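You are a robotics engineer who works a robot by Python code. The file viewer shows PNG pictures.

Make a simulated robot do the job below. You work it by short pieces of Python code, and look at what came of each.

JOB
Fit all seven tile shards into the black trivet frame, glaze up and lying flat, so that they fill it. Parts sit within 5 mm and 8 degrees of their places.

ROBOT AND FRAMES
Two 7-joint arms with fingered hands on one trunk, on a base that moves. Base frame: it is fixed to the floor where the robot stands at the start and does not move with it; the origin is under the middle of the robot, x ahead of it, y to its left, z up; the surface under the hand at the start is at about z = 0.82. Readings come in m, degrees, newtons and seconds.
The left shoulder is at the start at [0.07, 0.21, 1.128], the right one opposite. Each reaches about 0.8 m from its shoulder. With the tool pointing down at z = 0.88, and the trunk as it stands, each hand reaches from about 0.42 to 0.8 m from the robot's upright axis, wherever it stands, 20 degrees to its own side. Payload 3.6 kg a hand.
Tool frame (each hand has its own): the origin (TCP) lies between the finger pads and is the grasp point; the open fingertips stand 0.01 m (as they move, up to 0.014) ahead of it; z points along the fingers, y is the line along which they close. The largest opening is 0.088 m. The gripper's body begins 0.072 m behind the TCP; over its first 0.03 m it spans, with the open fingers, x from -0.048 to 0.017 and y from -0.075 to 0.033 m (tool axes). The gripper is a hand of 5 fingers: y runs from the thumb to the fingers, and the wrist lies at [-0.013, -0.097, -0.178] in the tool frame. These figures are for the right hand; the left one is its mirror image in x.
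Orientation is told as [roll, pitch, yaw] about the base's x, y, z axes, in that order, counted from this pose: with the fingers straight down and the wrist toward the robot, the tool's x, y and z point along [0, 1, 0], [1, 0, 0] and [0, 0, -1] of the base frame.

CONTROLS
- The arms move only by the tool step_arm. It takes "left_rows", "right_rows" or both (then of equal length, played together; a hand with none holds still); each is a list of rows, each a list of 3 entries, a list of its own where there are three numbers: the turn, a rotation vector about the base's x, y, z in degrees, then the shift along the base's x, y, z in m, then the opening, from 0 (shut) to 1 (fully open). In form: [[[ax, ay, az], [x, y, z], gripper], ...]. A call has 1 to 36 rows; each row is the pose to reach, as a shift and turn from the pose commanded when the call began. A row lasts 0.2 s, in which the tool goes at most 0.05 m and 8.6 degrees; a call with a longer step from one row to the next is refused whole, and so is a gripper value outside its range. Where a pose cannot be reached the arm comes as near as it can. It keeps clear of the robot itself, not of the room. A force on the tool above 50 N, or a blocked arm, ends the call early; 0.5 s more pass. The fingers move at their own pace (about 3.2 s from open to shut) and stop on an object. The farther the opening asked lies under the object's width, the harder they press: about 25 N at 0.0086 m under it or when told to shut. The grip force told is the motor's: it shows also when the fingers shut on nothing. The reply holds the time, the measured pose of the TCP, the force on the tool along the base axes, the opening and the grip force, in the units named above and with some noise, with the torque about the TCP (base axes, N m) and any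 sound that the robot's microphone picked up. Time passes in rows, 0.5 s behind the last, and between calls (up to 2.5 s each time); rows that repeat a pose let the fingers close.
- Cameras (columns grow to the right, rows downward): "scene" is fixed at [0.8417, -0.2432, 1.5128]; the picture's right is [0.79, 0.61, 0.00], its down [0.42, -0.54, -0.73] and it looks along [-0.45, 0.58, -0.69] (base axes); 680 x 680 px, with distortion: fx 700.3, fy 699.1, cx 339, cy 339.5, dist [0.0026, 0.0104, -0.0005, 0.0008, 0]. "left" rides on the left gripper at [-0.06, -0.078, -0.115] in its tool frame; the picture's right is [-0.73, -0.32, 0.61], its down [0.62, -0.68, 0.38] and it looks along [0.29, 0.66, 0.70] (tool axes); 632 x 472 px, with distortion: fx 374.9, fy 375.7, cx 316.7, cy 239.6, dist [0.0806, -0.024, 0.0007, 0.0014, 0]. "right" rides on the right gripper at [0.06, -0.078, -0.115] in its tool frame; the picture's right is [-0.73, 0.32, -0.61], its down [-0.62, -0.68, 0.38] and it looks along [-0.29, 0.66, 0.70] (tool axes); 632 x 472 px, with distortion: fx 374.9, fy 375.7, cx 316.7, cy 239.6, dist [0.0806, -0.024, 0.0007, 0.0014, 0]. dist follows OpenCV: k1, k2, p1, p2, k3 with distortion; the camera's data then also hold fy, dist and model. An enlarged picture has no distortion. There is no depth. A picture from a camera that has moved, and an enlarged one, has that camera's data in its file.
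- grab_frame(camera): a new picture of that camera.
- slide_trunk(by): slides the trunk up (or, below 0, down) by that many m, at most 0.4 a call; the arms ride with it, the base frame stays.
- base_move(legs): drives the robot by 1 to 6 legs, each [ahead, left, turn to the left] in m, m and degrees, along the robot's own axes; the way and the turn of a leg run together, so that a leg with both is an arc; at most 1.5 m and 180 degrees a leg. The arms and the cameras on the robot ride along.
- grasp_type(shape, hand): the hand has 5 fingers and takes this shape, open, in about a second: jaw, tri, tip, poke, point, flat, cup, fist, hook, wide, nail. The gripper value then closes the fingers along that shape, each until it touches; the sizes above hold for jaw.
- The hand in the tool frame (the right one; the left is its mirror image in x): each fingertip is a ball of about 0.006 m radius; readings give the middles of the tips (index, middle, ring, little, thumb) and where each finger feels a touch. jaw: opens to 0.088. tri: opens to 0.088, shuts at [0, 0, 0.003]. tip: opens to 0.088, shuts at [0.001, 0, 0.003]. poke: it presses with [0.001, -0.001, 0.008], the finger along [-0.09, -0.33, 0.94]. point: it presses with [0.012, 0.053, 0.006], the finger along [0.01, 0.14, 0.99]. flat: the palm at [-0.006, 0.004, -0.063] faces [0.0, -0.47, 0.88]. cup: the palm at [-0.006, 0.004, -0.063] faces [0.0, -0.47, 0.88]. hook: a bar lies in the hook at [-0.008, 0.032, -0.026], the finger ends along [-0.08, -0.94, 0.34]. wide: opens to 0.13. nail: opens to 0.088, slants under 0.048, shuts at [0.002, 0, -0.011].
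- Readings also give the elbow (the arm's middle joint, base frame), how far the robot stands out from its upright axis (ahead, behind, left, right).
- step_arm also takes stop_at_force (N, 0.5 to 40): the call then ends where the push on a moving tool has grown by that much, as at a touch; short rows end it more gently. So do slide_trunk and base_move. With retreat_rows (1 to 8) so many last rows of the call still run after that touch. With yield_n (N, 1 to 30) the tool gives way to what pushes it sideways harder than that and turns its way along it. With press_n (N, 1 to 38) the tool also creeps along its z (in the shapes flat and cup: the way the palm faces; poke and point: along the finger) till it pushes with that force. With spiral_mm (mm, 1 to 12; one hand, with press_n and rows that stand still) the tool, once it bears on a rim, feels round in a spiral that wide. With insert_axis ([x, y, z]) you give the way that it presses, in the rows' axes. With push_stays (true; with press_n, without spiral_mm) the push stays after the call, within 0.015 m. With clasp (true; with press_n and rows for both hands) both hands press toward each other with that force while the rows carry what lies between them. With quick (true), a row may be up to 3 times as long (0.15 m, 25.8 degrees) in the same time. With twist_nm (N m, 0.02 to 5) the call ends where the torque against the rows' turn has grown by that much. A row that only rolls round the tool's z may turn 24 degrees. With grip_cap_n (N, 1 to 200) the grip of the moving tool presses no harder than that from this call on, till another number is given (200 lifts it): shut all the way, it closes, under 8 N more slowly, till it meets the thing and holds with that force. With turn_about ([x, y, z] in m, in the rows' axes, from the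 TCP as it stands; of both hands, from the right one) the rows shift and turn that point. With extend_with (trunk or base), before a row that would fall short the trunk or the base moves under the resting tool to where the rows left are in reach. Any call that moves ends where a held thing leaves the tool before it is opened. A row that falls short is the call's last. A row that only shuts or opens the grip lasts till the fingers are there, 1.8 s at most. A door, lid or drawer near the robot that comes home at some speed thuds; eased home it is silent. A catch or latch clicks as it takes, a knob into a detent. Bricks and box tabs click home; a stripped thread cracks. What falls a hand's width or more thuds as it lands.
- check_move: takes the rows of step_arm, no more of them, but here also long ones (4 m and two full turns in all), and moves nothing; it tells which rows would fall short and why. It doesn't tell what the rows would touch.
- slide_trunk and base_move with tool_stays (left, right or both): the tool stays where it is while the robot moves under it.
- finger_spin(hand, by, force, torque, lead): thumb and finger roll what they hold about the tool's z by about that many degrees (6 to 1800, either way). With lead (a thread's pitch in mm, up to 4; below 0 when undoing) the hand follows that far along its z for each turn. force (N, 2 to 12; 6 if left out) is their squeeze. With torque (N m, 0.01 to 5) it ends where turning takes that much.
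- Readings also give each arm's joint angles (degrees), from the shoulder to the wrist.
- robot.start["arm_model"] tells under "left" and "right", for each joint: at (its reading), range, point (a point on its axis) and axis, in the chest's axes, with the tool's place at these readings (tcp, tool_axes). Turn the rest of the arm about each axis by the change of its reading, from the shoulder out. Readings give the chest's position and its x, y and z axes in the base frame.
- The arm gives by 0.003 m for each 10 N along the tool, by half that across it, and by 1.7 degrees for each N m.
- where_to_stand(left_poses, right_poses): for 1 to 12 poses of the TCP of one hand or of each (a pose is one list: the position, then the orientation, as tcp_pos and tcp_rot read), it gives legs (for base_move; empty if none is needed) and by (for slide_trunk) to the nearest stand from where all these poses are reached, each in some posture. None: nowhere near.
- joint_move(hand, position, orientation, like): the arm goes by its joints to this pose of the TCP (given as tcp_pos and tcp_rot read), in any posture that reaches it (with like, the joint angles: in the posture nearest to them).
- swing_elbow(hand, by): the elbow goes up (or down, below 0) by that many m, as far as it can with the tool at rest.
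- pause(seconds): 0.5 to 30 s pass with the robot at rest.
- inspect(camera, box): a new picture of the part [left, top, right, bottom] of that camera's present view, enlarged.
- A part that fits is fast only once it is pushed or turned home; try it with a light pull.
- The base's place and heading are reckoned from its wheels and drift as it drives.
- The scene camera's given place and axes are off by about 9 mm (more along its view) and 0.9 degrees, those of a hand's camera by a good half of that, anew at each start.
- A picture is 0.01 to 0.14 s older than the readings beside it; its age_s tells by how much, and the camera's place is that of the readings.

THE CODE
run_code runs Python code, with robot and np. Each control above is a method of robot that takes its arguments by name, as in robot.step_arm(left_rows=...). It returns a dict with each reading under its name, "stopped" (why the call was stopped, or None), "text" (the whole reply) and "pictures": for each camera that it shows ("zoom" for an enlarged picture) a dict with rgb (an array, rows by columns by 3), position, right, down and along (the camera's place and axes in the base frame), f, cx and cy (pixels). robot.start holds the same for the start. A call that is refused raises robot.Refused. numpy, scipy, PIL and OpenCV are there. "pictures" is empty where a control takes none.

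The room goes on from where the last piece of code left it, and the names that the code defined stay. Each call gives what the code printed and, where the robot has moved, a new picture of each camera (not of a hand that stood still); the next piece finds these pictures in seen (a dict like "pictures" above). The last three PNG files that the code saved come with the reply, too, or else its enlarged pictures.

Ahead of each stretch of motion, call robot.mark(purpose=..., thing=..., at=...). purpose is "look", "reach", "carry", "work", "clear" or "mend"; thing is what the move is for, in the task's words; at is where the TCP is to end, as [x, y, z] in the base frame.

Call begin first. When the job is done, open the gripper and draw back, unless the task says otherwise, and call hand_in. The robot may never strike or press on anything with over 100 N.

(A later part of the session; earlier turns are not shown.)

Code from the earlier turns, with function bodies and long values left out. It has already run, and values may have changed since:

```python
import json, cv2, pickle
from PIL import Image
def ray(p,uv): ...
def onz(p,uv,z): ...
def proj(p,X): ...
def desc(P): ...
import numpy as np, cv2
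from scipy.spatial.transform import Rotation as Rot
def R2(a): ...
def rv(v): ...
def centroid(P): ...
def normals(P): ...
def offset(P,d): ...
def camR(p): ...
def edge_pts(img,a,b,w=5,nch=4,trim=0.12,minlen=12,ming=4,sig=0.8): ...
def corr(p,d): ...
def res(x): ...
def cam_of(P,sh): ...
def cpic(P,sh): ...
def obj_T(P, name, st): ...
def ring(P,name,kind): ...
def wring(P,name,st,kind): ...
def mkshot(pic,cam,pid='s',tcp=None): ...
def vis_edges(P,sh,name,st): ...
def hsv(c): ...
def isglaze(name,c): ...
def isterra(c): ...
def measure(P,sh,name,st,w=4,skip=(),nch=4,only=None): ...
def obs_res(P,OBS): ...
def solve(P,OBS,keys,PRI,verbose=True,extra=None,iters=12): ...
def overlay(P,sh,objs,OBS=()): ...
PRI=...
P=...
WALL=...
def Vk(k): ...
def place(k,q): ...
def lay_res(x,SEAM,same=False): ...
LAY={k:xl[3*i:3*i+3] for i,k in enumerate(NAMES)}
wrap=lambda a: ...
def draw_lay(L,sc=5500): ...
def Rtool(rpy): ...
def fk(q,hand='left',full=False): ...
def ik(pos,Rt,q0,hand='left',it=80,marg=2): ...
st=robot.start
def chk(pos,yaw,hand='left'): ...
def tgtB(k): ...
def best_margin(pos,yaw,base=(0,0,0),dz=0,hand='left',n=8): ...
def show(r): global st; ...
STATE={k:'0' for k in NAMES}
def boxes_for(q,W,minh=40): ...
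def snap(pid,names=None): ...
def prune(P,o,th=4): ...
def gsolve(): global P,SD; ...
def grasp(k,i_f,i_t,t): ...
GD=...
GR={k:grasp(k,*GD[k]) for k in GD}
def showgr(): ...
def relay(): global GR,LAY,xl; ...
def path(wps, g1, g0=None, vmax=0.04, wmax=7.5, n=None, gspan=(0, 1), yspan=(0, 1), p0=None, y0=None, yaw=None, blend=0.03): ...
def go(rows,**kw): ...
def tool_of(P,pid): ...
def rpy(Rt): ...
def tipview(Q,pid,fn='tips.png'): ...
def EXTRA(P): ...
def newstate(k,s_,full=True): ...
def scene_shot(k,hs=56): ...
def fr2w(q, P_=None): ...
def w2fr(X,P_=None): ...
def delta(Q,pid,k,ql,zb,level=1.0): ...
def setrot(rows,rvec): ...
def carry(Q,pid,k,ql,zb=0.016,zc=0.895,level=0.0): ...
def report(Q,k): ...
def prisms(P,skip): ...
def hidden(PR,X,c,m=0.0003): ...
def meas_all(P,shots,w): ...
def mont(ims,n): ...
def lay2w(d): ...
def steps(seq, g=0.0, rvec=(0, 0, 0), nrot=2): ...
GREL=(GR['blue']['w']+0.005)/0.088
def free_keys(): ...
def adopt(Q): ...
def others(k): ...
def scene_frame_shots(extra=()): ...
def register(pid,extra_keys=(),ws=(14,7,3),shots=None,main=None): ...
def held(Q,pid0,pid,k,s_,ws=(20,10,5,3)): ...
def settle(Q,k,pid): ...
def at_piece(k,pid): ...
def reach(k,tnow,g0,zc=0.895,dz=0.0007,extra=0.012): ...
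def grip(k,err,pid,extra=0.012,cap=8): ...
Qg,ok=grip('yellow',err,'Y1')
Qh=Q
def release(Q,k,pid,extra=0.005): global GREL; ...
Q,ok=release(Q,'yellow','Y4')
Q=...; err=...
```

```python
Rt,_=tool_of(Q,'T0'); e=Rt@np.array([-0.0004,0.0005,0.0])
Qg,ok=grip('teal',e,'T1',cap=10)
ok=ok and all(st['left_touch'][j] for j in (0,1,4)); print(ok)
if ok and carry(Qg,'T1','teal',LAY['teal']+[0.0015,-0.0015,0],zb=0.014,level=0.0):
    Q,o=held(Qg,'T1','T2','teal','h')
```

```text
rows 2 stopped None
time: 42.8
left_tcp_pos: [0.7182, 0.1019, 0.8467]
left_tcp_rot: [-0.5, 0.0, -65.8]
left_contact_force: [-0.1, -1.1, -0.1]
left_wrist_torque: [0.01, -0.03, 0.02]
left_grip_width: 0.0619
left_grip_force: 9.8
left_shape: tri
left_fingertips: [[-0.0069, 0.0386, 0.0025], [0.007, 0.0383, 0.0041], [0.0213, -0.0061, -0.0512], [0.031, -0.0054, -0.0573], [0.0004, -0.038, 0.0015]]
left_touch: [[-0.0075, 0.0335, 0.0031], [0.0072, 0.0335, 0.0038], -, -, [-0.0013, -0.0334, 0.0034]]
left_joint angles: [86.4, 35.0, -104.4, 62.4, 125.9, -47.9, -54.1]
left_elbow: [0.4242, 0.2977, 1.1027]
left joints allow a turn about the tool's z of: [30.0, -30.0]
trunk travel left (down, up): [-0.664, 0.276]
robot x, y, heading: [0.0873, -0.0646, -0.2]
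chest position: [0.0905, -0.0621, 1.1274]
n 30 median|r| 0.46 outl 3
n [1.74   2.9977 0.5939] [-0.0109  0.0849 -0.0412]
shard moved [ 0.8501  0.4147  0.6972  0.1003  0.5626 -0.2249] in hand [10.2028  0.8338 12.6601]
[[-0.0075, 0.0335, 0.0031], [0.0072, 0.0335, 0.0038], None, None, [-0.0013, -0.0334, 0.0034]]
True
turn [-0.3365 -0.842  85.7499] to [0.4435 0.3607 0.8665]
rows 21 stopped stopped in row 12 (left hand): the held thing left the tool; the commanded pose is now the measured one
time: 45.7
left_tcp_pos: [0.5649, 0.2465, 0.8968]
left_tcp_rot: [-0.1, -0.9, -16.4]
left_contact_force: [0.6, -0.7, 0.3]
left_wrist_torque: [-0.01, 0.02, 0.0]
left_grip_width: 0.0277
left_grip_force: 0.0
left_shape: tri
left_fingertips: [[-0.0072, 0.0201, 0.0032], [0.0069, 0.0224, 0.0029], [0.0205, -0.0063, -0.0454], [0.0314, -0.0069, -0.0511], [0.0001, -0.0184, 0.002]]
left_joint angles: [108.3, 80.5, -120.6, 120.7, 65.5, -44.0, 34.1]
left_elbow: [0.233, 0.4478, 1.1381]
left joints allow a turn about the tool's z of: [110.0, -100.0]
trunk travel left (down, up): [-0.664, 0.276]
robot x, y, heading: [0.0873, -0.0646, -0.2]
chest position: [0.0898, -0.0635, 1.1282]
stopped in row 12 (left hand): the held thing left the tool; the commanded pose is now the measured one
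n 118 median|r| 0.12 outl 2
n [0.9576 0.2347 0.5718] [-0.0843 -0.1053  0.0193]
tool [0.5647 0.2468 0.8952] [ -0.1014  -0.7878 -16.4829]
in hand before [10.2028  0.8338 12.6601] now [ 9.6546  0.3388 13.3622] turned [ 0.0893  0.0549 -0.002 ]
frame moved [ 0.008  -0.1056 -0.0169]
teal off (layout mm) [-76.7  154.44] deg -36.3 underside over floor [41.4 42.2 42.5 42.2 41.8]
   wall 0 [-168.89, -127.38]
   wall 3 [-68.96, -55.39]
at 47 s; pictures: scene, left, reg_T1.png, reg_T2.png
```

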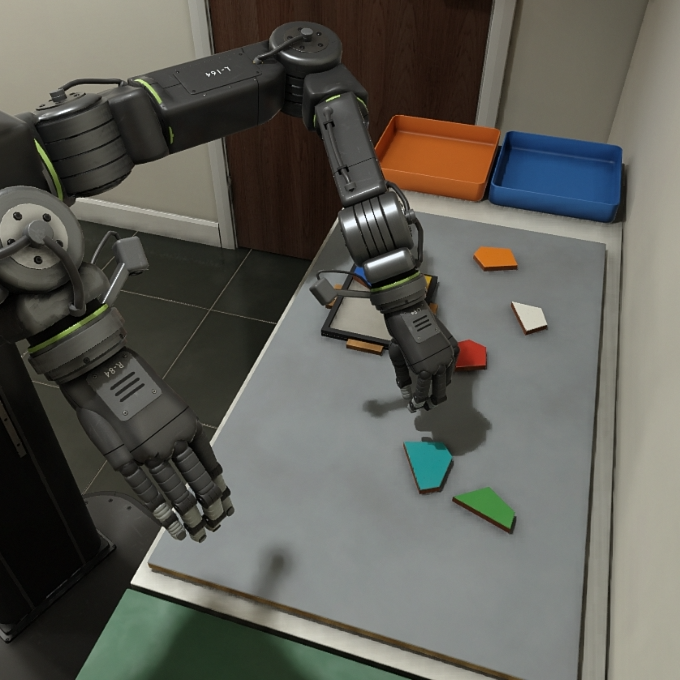

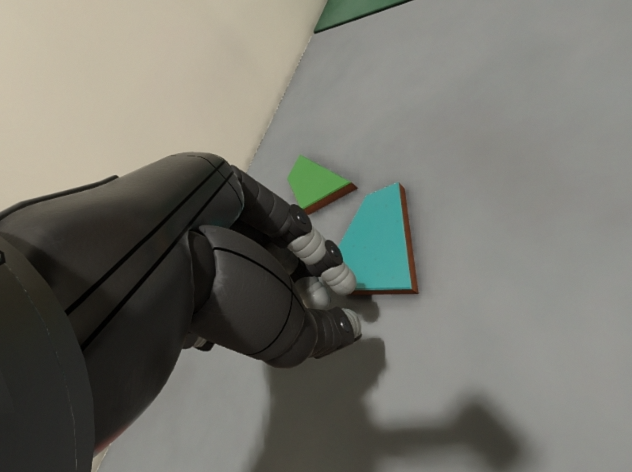

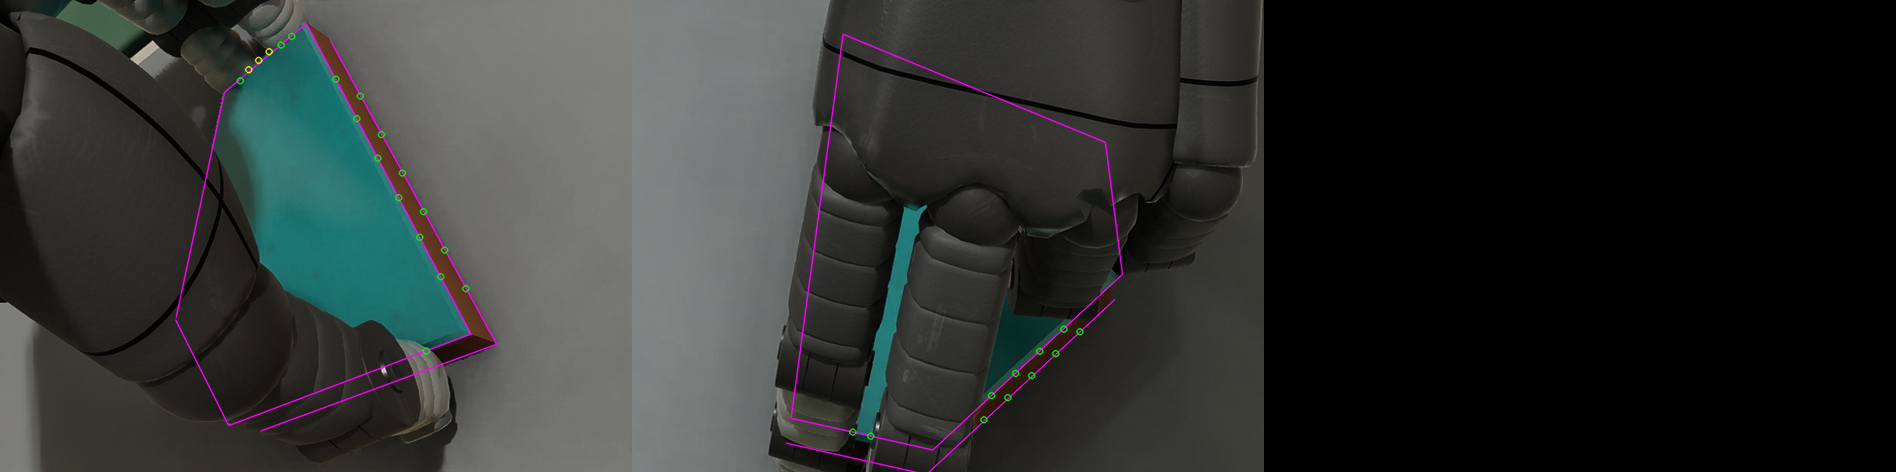

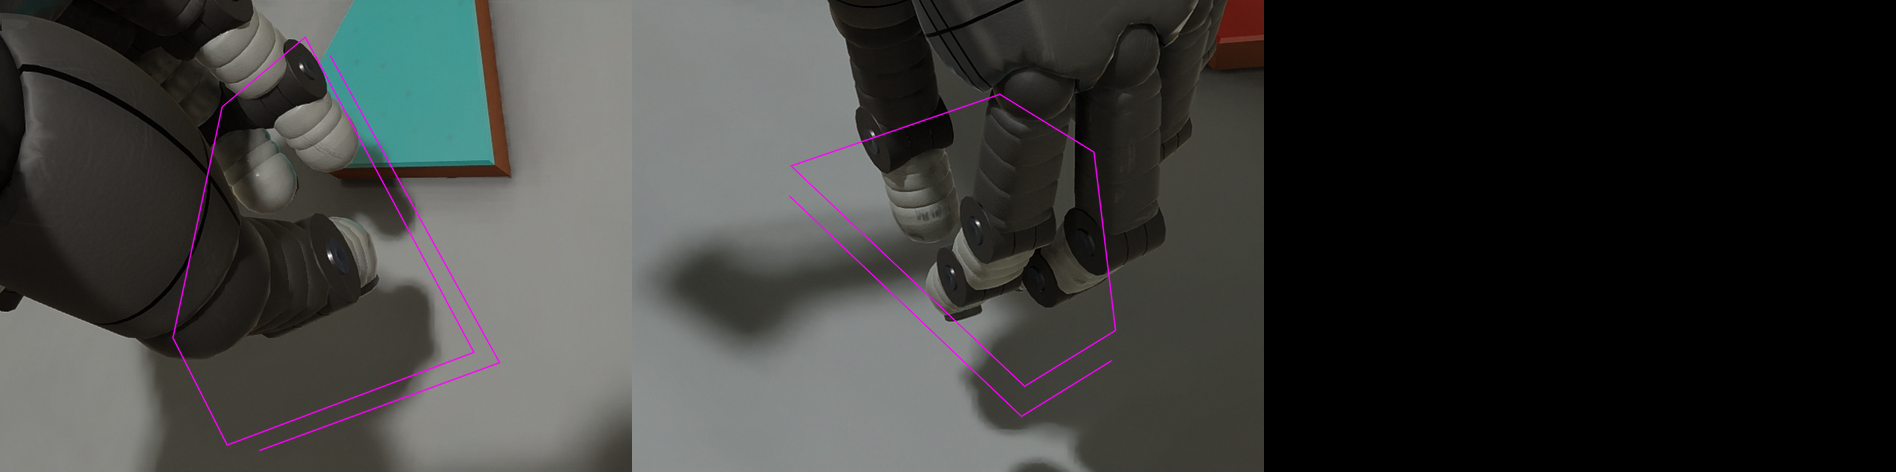

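```python
zt=robot.inspect(camera='scene',box=[372,410,484,522])['pictures']['zoom']; sh=mkshot(zt,'scene'); q=cpic(P,sh)
h_=cv2.cvtColor(zt['rgb'],cv2.COLOR_RGB2HSV); m=((np.abs(h_[...,0].astype(int)-88)<10)&(h_[...,1]>90)).astype(np.uint8)
c=max(cv2.findContours(m,cv2.RETR_EXTERNAL,cv2.CHAIN_APPROX_NONE)[0],key=len); ap=cv2.approxPolyDP(c,6,True)[:,0]
Wn=onz(q,ap,P['z0'][0]+P['h'][0])[:,:2]; V=Vk('teal'); bestf=None
for a in np.radians(np.arange(-180,180,0.5)):
    A=(V-V.mean(0))@R2(a).T+Wn.mean(0); e=np.linalg.norm(A[:,None]-Wn[None],axis=2).min(1).mean()
    if bestf is None or e<bestf[0]: bestf=(e,a)
a=bestf[1]; P['p_teal_d']=np.r_[Wn.mean(0)-R2(a)@V.mean(0),a]; STATE['teal']='d'
shots=snap('T2',['teal','green']); shots+=[(sh,'teal','d'),scene_shot('green')]
Q,o=register('T2',['p_teal_d'],main='teal'); P['p_teal_d']=Q['p_teal_d']; QT2=Q
print(P['p_teal_d'],np.degrees(P['p_teal_d'][2]))
for n in ('teal','green'):
    r=np.concatenate(obs_res(Q,[x for x in o if x['name']==n])); print(n,len(r),r.std())
def pickpose(k,g):
    R,t=obj_T(P,k,STATE[k]); return t[:2]+R[:2,:2]@g['c'],wrap(g['yaw']+np.degrees(np.arctan2(R[1,0],R[0,0])))
def placepose(k,g):
    w=fr2w(LAY[k]); return w[:2]+R2(w[2])@g['c'],wrap(g['yaw']+np.degrees(w[2]))
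def test_seq(poses):
    p0=np.array(st['left_tcp_pos']); y0=st['left_tcp_rot'][2]
    return robot.check_move(left_rows=[[[0,0,float(y-y0)],(np.array(p)-p0).tolist(),0.7] for p,y in poses])['text'].split('\nleft fingertips')[0]
for gd in [(1,4,None),(4,1,0.043),(3,0,None)]:
    g=grasp('teal',*gd); a,ya=pickpose('teal',g); b,yb=placepose('teal',g)
    print(gd,{x:np.round(g[x]*1000,1) for x in ('w','s','L','s2','L2','off')},a,ya,b,yb)
    print(test_seq([([*a,0.89],ya),([*a,0.845],ya),([*a,0.88],ya),([*b,0.88],yb),([*b,0.855],yb)]))
```

```text
n 135 median|r| 0.28 outl 0
n [0.6454 0.2114 0.9   ] [-0.0594 -0.0752  0.0246]
[0.6144 0.2161 0.4425] 25.353433669505385
teal 77 0.6817371246461748
green 58 0.41180541891130873
(1, 4, None) {'w': np.float64(49.2), 's': np.float64(12.1), 'L': np.float64(23.6), 's2': np.float64(37.5), 'L2': np.float64(70.1), 'off': np.float64(6.9)} [0.608  0.2236] 60.83460331703242 [0.4326 0.3711] 121.93306546242036
left hand would fall short: row 4, 5 (row 4: joint 3, 6 at its end (1 is at the shoulder); short by 0.164 m and 43.0 degrees; another posture of the arm reaches the last pose; with extend_with the robot looks for a place from which the rows are in reach)
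(4, 1, 0.043) {'w': np.float64(49.3), 's': np.float64(43.0), 'L': np.float64(70.1), 's2': np.float64(18.5), 'L2': np.float64(23.6), 'off': np.float64(-7.2)} [0.6087 0.2238] -130.2986778416293 [0.4328 0.3719] -69.20021569624134
left hand would fall short: row 1, 2, 3 (row 1: joint 3, 5, 6 at its end (1 is at the shoulder); short by 0.003 m and 7.0 degrees; another posture of the arm reaches the last pose; with extend_with the robot looks for a place from which the rows are in reach)
(3, 0, None) {'w': np.float64(67.7), 's': np.float64(11.4), 'L': np.float64(22.9), 's2': np.float64(10.6), 'L2': np.float64(46.9), 'off': np.float64(-9.3)} [0.6072 0.2079] -40.44513633237787 [0.446  0.3629] 20.653325813010042
every row is in reach
at 47 s; pictures: scene, reg_T2.png
```

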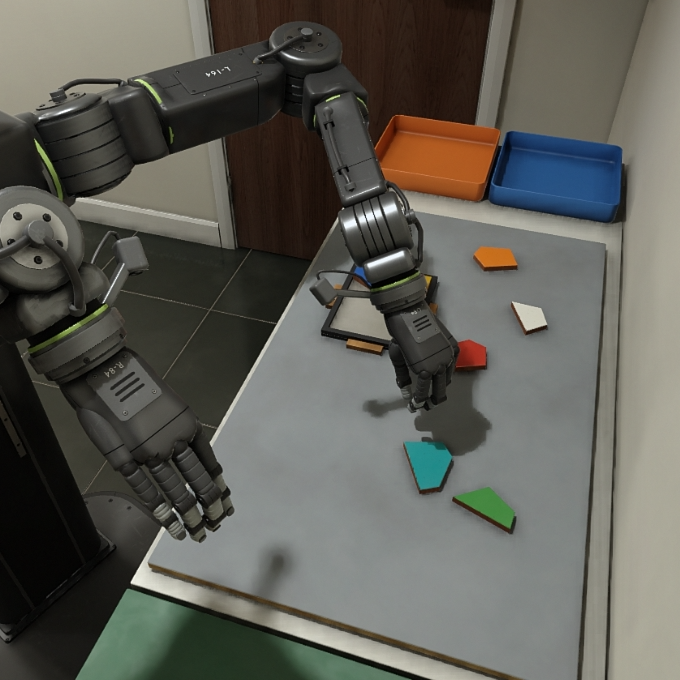

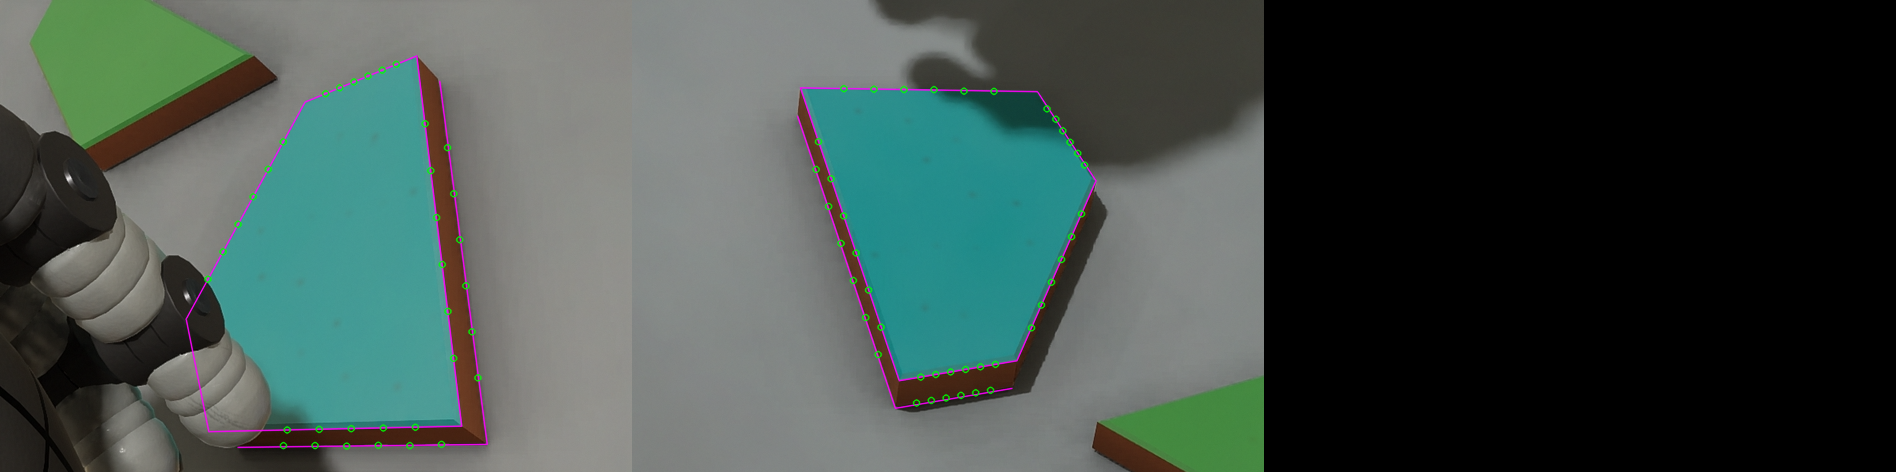

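```python
def grasp(k,i_f,i_t,t,ang=0.0):
    V=Vk(k); n=normals(V); a,b=V[i_f],V[(i_f+1)%len(V)]; L=np.linalg.norm(b-a); e=(b-a)/L
    sg=np.sign(n[i_f][0]*-n[i_t][1]-n[i_f][1]*-n[i_t][0]); Ra=R2(np.radians(ang)*sg); y=Ra@n[i_f]; x=Ra@e
    s=np.clip((centroid(V)-a-n[i_f]*0.005)@x/(e@x),0.0105,L-0.0105) if t is None else t
    fg=a+e*s+n[i_f]*0.006
    d=((fg-V[i_t])@n[i_t]-0.006)/(y@n[i_t]); th=fg-y*d
    a2,b2=V[i_t],V[(i_t+1)%len(V)]; L2=np.linalg.norm(b2-a2)
    return dict(c=(th+fg)/2,yaw=np.degrees(np.arctan2(y[1],y[0])),w=d-0.012,s=s,L=L,s2=(th-a2)@(b2-a2)/L2,L2=L2,off=(centroid(V)-fg)@x,tips=np.array([fg+x*0.0067,fg-x*0.0067,th]))
GD.update({'teal':(3,0,None,5.0),'orange':(1,3,None,6.0),'white':(1,3,None,2.0),'green':(3,1,None,7.0),'red':(1,4,None,2.0)})
GR={k:grasp(k,*GD[k]) for k in GD}; showgr()
GZ=0.0108
def at_piece(k,pid):
    snap(pid,[k]+others(k)).append(scene_shot(k)); Q,o=register(pid,ws=(24,12,6,3),main=k)
    Rt,t=tool_of(Q,pid); c,yw=pickpose(k,GR[k]); err=np.r_[c,P['z0'][0]+GZ]-t
    print('tool',t,rpy(Rt),'to go (mm)',err*1000,'in tool',Rt.T@err*1000,'yaw',yw); return Q,err
def reach(k,tool,g0,zc=0.895,dz=0.001,extra=0.012,purpose='reach',up=True,**kw):
    Rt,p0=tool; g=GR[k]; c,yw=pickpose(k,g); tgt=np.r_[c,P['z0'][0]+GZ+dz]
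    robot.mark(purpose=purpose,thing=k+' tile shard',at=tgt.tolist())
    rvec=np.degrees(Rot.from_matrix(Rtool([0,0,yw])@Rt.T).as_rotvec())
    a=dict(gspan=(0.15,0.7),yspan=(0.06,0.9),vmax=0.036,blend=0.035); a.update(kw)
    rows=path(([[*p0[:2],zc]] if up else [])+[[*tgt[:2],zc+0.005],tgt+[0,0,0.002]],(g['w']+extra)/0.088,g0,p0=p0,y0=0,yaw=rvec[2],**a)
    rows=setrot(rows,rvec); last=json.loads(json.dumps(rows[-1])); last[1][2]-=0.002
    return rows+[last]
rows=reach('teal',tool_of(QT2,'T2'),0.85,zc=0.885,purpose='mend',up=False,n=19,gspan=(0,0.05),yspan=(0,0.7),blend=0.02)
for r_ in rows: print(np.round(r_[0],1),np.round(r_[1],4),round(r_[2],2))
im=robot.grab_frame(camera='left')['pictures']['left']['rgb']; Image.fromarray(im).save('now.png')
```

```text
blue {'c': array([-0.0045,  0.0016]), 'yaw': np.float64(-22.2671), 'w': np.float64(0.0641), 's': np.float64(0.0258), 'L': np.float64(0.0395), 's2': np.float64(0.0143), 'L2': np.float64(0.0303), 'off': np.float64(-0.0)} place yaw 12.9
yellow {'c': array([-0.0046,  0.0054]), 'yaw': np.float64(51.1145), 'w': np.float64(0.0585), 's': np.float64(0.0131), 'L': np.float64(0.0236), 's2': np.float64(0.0193), 'L2': np.float64(0.0461), 'off': np.float64(0.0039)} place yaw -56.6
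teal {'c': array([-0.0058, -0.0033]), 'yaw': np.float64(-70.7986), 'w': np.float64(0.0663), 's': np.float64(0.0105), 'L': np.float64(0.0229), 's2': np.float64(0.0185), 'L2': np.float64(0.0469), 'off': np.float64(-0.0047)} place yaw 15.7
orange {'c': array([-0.0037,  0.0011]), 'yaw': np.float64(49.4849), 'w': np.float64(0.0584), 's': np.float64(0.0152), 'L': np.float64(0.0432), 's2': np.float64(0.0228), 'L2': np.float64(0.0349), 'off': np.float64(-0.0001)} place yaw -63.3
white {'c': array([-0.0022,  0.0026]), 'yaw': np.float64(42.1227), 'w': np.float64(0.0363), 's': np.float64(0.0151), 'L': np.float64(0.0353), 's2': np.float64(0.032), 'L2': np.float64(0.0649), 'off': np.float64(-0.0)} place yaw 16.4
green {'c': array([-0.0023,  0.0033]), 'yaw': np.float64(-94.3508), 'w': np.float64(0.0317), 's': np.float64(0.0351), 'L': np.float64(0.0703), 's2': np.float64(0.0126), 'L2': np.float64(0.0409), 'off': np.float64(0.0001)} place yaw 13.8
red {'c': array([-0.004 ,  0.0009]), 'yaw': np.float64(26.9704), 'w': np.float64(0.0553), 's': np.float64(0.0188), 'L': np.float64(0.0348), 's2': np.float64(0.0123), 'L2': np.float64(0.0242), 'off': np.float64(0.0)} place yaw 74.0
[ 0.   0.  -0.3] [ 0.0005 -0.0004 -0.0001] 0.86
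[ 0.   0.  -1.1] [ 0.002  -0.0015 -0.0002] 0.87
[ 0.   0.1 -2.5] [ 0.0044 -0.0034 -0.0005] 0.89
[ 0.1  0.1 -4.4] [ 0.0078 -0.0061 -0.0009] 0.89
[ 0.1  0.1 -6.8] [ 0.0122 -0.0095 -0.0014] 0.89
[ 0.2  0.2 -9.8] [ 0.0176 -0.0137 -0.0021] 0.89
[  0.2   0.3 -12.9] [ 0.0231 -0.0181 -0.0027] 0.89
[  0.3   0.3 -16. ] [ 0.0287 -0.0224 -0.0034] 0.89
[  0.3   0.4 -19.1] [ 0.0342 -0.0267 -0.0044] 0.89
[  0.4   0.5 -22.2] [ 0.0394 -0.0308 -0.007 ] 0.89
[  0.4   0.5 -25.3] [ 0.0434 -0.0339 -0.0118] 0.89
[  0.5   0.6 -28.4] [ 0.0456 -0.0356 -0.0182] 0.89
[  0.5   0.6 -28.9] [ 0.0462 -0.0361 -0.0253] 0.89
[  0.5   0.6 -28.9] [ 0.0462 -0.0361 -0.0321] 0.89
[  0.5   0.6 -28.9] [ 0.0462 -0.0361 -0.0377] 0.89
[  0.5   0.6 -28.9] [ 0.0462 -0.0361 -0.0421] 0.89
[  0.5   0.6 -28.9] [ 0.0462 -0.0361 -0.0452] 0.89
[  0.5   0.6 -28.9] [ 0.0462 -0.0361 -0.047 ] 0.89
[  0.5   0.6 -28.9] [ 0.0462 -0.0361 -0.0477] 0.89
[  0.5   0.6 -28.9] [ 0.0462 -0.0361 -0.0497] 0.89
at 47 s; pictures: gr.png, now.png
```

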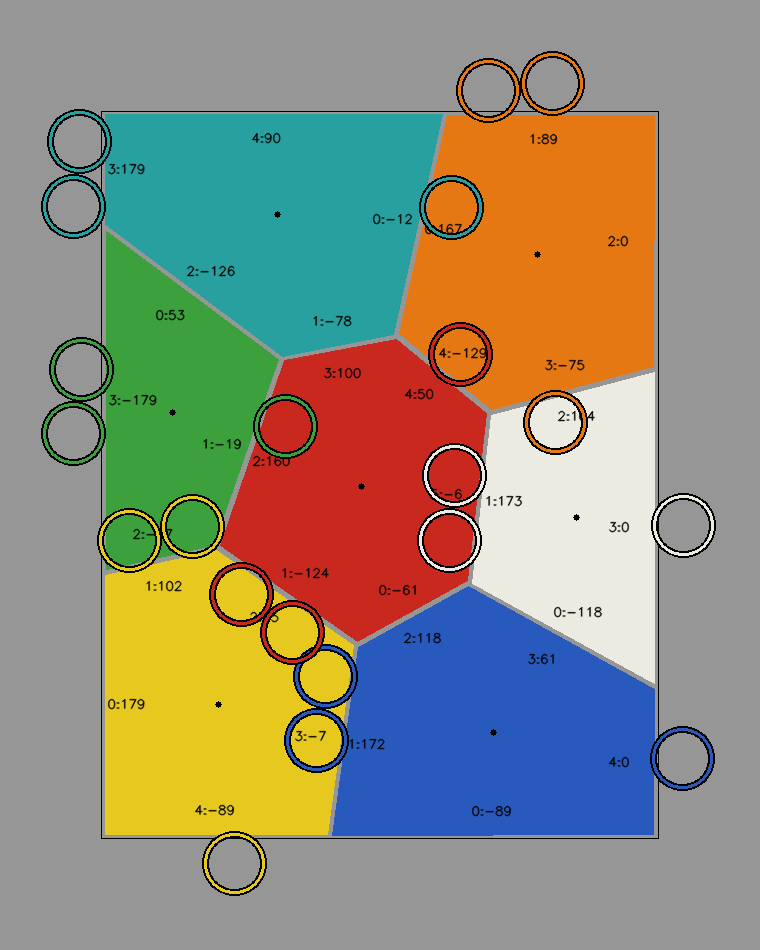

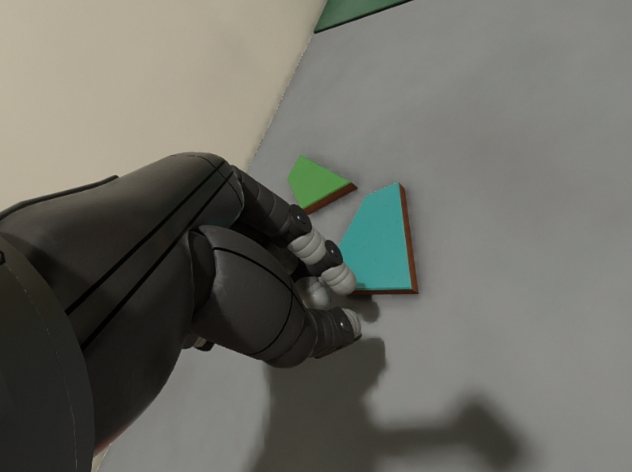

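```python
print(wring(P,'green','0','b')[0])
if go(rows): Q,err=at_piece('teal','T3')
```

```text
[0.6594 0.1924 0.834 ]
rows 20 stopped None
time: 51.0
left_tcp_pos: [0.611, 0.2096, 0.8462]
left_tcp_rot: [-0.3, -0.4, -45.4]
left_contact_force: [-0.7, -0.9, -0.2]
left_wrist_torque: [-0.05, -0.03, -0.03]
left_grip_width: 0.0789
left_grip_force: 0.0
left_shape: tri
left_fingertips: [[-0.0079, 0.045, 0.0036], [0.0071, 0.0436, 0.0036], [0.0205, -0.0063, -0.0454], [0.0314, -0.0069, -0.0511], [0.0005, -0.0464, 0.0032]]
left_joint angles: [97.6, 65.4, -118.8, 99.9, 102.9, -31.8, -20.6]
left_elbow: [0.3105, 0.4141, 1.1339]
left joints allow a turn about the tool's z of: [70.0, 0.0]
trunk travel left (down, up): [-0.664, 0.276]
robot x, y, heading: [0.0873, -0.0646, -0.2]
chest position: [0.09, -0.0634, 1.1287]
n 36 median|r| 0.32 outl 0
n [ 0.8171 -0.3087 -0.5402] [-0.0677  0.07    0.0018]
tool [0.6112 0.2114 0.8451] [ -0.3867  -0.2469 -45.4119] to go (mm) [-0.5904 -0.7562 -0.3019] in tool [-0.9493  0.1228  0.3088] yaw -45.44513633237784
at 51 s; pictures: scene, left, reg_T3.png
```

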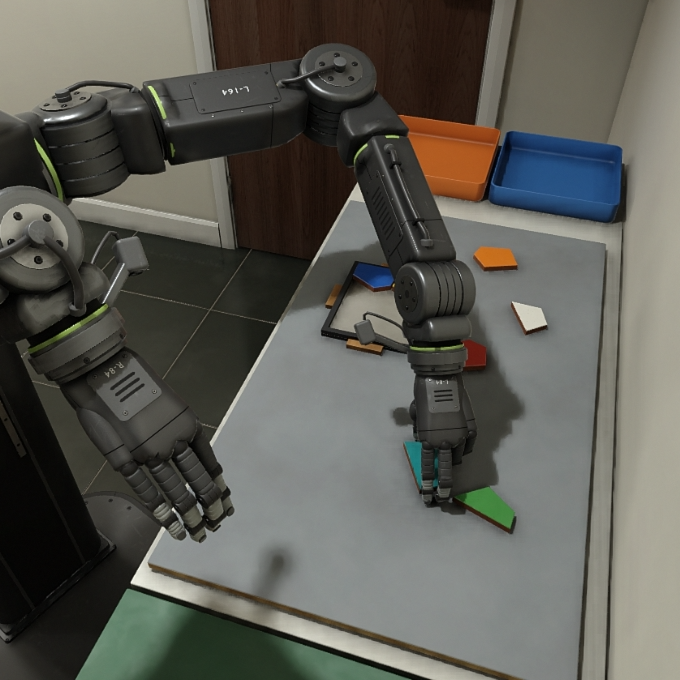

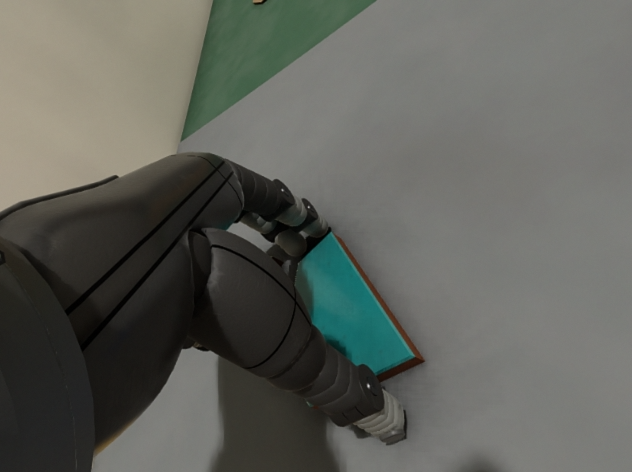

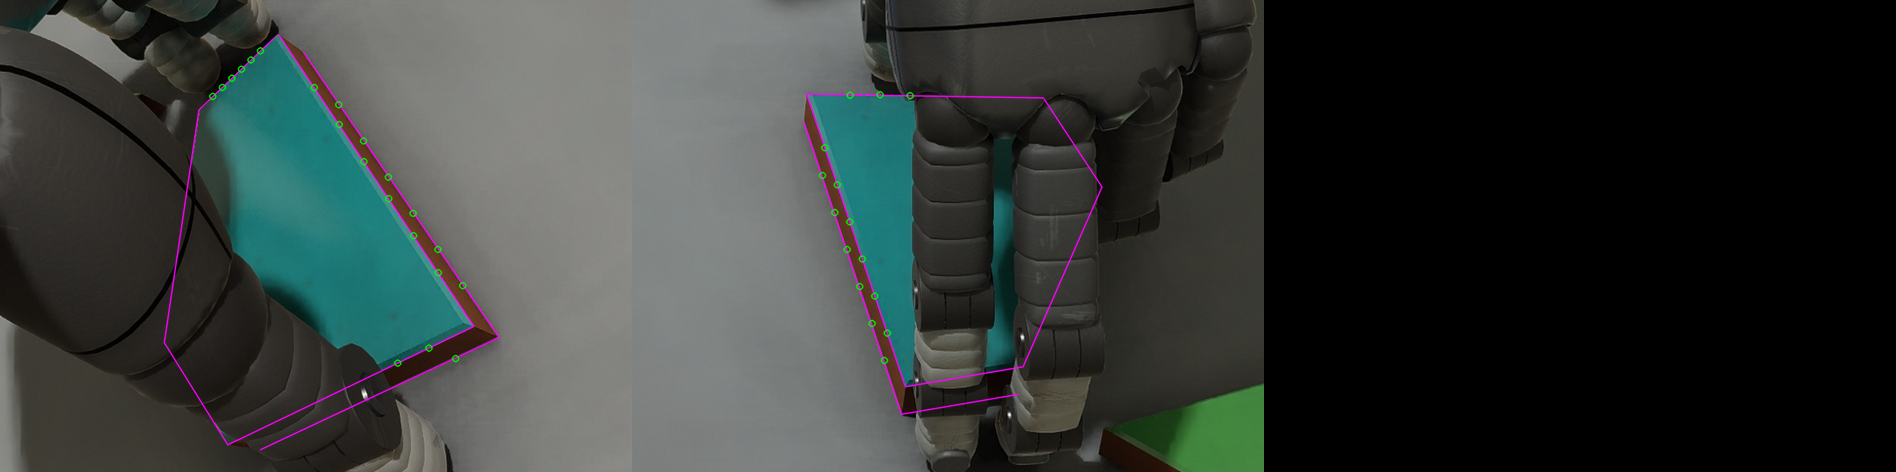

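```python
Qg,ok=grip('teal',err+[0,0,-0.0003],'T4',cap=8); print(ok)
```

```text
rows 2 stopped None
time: 53.0
left_tcp_pos: [0.6097, 0.2085, 0.8466]
left_tcp_rot: [-0.3, -0.3, -45.4]
left_contact_force: [-0.8, -1.3, 2.1]
left_wrist_torque: [-0.01, 0.01, 0.0]
left_grip_width: 0.0685
left_grip_force: 8.2
left_shape: tri
left_fingertips: [[-0.0071, 0.04, 0.0051], [0.0068, 0.0371, 0.0034], [0.0201, -0.0067, -0.0529], [0.0295, -0.0051, -0.0561], [-0.0007, -0.0373, 0.0031]]
left_touch: [-, [0.0079, 0.0323, 0.0021], -, -, [-0.0009, -0.0329, 0.0036]]
left_joint angles: [97.6, 65.3, -118.9, 100.1, 102.5, -31.7, -20.1]
left_elbow: [0.3105, 0.4141, 1.1339]
left joints allow a turn about the tool's z of: [80.0, 0.0]
trunk travel left (down, up): [-0.664, 0.276]
robot x, y, heading: [0.0873, -0.0646, -0.2]
chest position: [0.0898, -0.0637, 1.1287]
n 32 median|r| 0.10 outl 0
n [-0.1244  1.2339  1.4528] [-0.0061 -0.0279  0.0311]
shard moved [ 0.5819 -0.6211  1.5624 -0.2317  1.0085  0.0562] in hand [ 7.4782 -0.3921 12.7416]
[None, [0.0079, 0.0323, 0.0021], None, None, [-0.0009, -0.0329, 0.0036]]
False
at 53 s; pictures: scene, left, reg_T4.png
```

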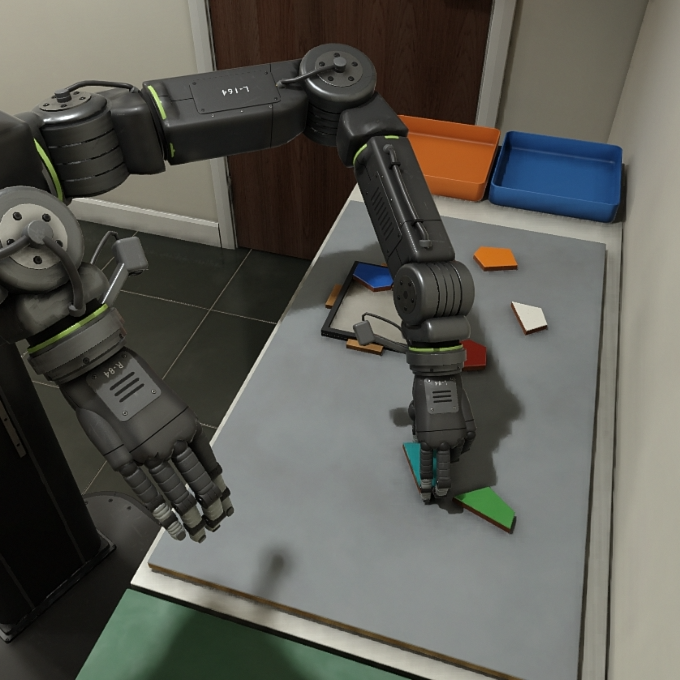

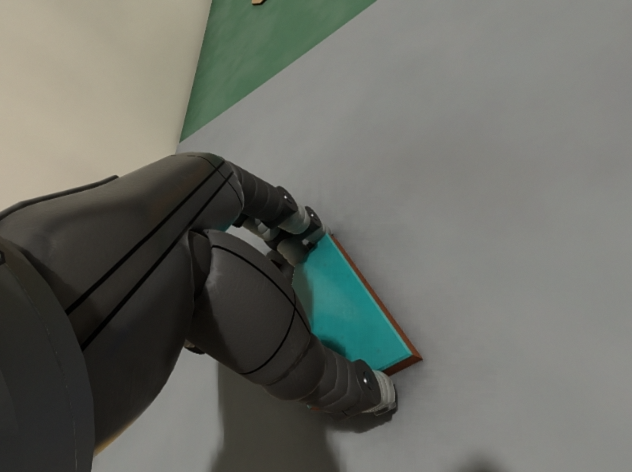

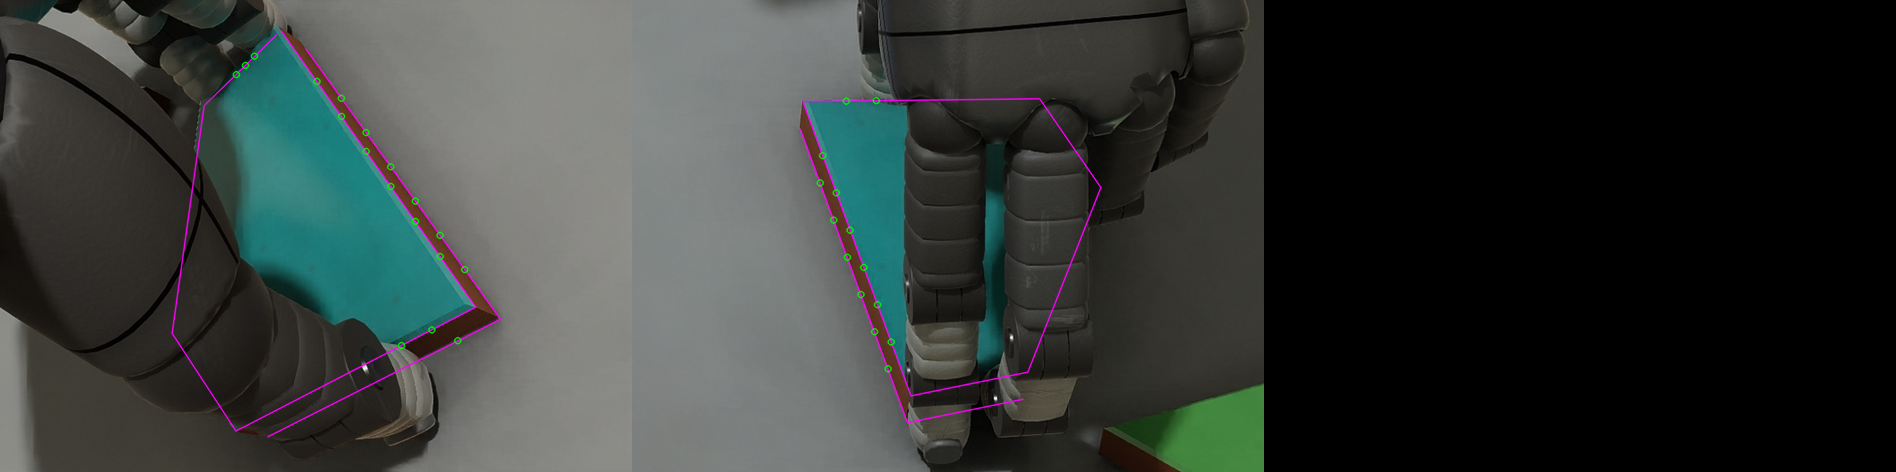

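```python
show(robot.pause(seconds=0.5))
a=robot.inspect(camera='left',box=[260,195,370,285])['pictures']['zoom']
b=robot.inspect(camera='left',box=[330,330,440,420])['pictures']['zoom']
c=robot.inspect(camera='scene',box=[400,455,460,515])['pictures']['zoom']
Image.fromarray(mont([(255*(x['rgb']/255.)**0.7).astype(np.uint8) for x in (a,b,c)],3)).save('close.png')
```

```text
time: 53.5
left_tcp_pos: [0.6097, 0.2086, 0.8465]
left_tcp_rot: [-0.3, -0.3, -45.4]
left_contact_force: [-0.8, -0.7, 0.9]
left_mean force: [-0.18, -0.69, 0.97]
left_wrist_torque: [0.0, 0.01, 0.01]
left_grip_width: 0.0676
left_grip_force: 8.0
left_shape: tri
left_fingertips: [[-0.0071, 0.04, 0.0051], [0.0068, 0.0371, 0.0034], [0.0199, -0.0052, -0.0533], [0.0316, -0.0052, -0.058], [-0.0007, -0.0373, 0.0031]]
left_touch: [[-0.0076, 0.0347, 0.0016], [0.0064, 0.0332, 0.003], -, -, [-0.0008, -0.0331, 0.0025]]
left_joint angles: [97.6, 65.3, -118.9, 100.1, 102.5, -31.7, -20.1]
left_elbow: [0.3105, 0.4141, 1.1339]
trunk travel left (down, up): [-0.664, 0.276]
robot x, y, heading: [0.0873, -0.0646, -0.2]
chest position: [0.0898, -0.0637, 1.1287]
at 54 s; pictures: scene, close.png
```

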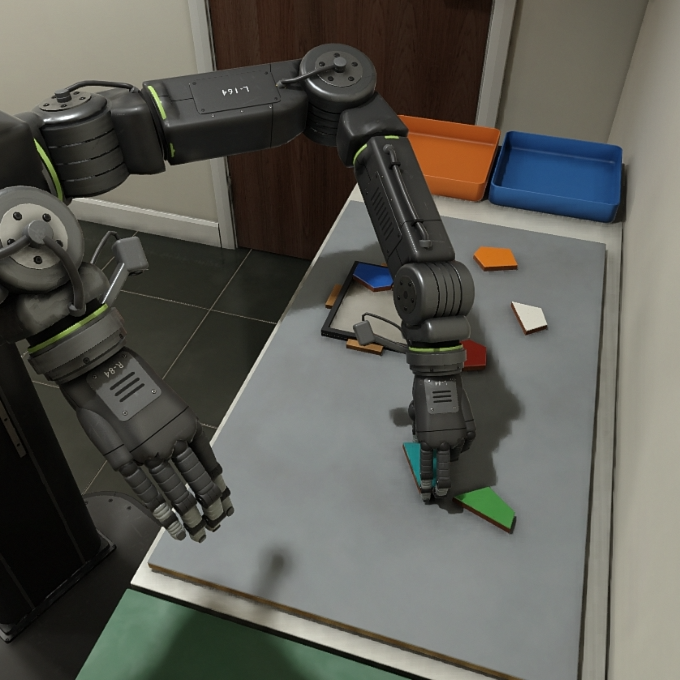

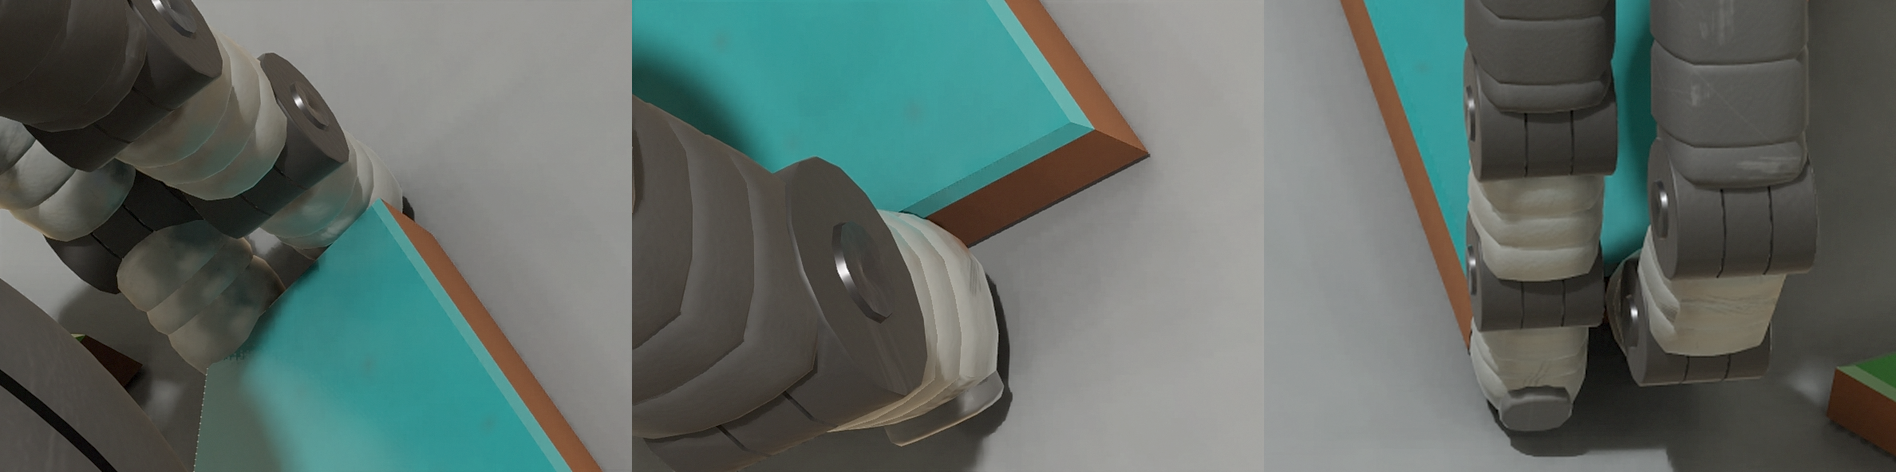

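```python
b_,yb=placepose('teal',GR['teal'])
robot.mark(purpose='carry',thing='teal tile shard',at=[*b_.tolist(),0.856])
go(steps([(0,0,1),(0,0,3),(0,0,6),(0,0,9),(0,0,11)]))
Q,o=held(Qg,'T4','T5','teal','l')
a=robot.inspect(camera='left',box=[260,195,370,285])['pictures']['zoom']
b=robot.inspect(camera='left',box=[330,330,440,420])['pictures']['zoom']
c=robot.inspect(camera='scene',box=[400,450,460,510])['pictures']['zoom']
Image.fromarray(mont([(255*(x['rgb']/255.)**0.7).astype(np.uint8) for x in (a,b,c)],3)).save('close.png')
```

```text
rows 5 stopped None
time: 55.0
left_tcp_pos: [0.6091, 0.2102, 0.8573]
left_tcp_rot: [-0.3, -0.3, -45.4]
left_contact_force: [-0.9, 0.4, -0.3]
left_wrist_torque: [-0.05, 0.03, 0.04]
left_grip_width: 0.0664
left_grip_force: 8.0
left_shape: tri
left_fingertips: [[-0.0071, 0.04, 0.0051], [0.0067, 0.0362, 0.0032], [0.0211, -0.0058, -0.0554], [0.0309, -0.0057, -0.0578], [-0.0007, -0.0374, 0.0027]]
left_touch: [[-0.0082, 0.0347, 0.0034], [0.0068, 0.0337, 0.0038], -, -, [-0.0009, -0.0328, 0.0027]]
left_joint angles: [98.7, 66.0, -118.2, 100.9, 102.4, -33.3, -19.6]
left_elbow: [0.3056, 0.414, 1.1394]
left joints allow a turn about the tool's z of: [70.0, 0.0]
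trunk travel left (down, up): [-0.664, 0.276]
robot x, y, heading: [0.0873, -0.0646, -0.2]
chest position: [0.09, -0.0634, 1.1287]
n 138 median|r| 0.21 outl 2
n [-0.3733  0.6198  0.323 ] [ 0.018   0.0035 -0.0015]
tool [0.6087 0.2105 0.8552] [ -0.2874  -0.1362 -45.4411]
in hand before [ 7.4782 -0.3921 12.7416] now [ 7.0601 -0.5273 11.4119] turned [-1.1715 -1.5081  0.5006]
frame moved [ 0.006  -0.115  -0.0289]
teal off (layout mm) [-105.26  208.48] deg -59.98 underside over floor [4.1 3.5 3.5 4.  4.3]
   wall 0 [-224.8, -164.09]
   wall 3 [-87.05, -67.23]
at 55 s; pictures: scene, left, reg_T5.png, close.png
```

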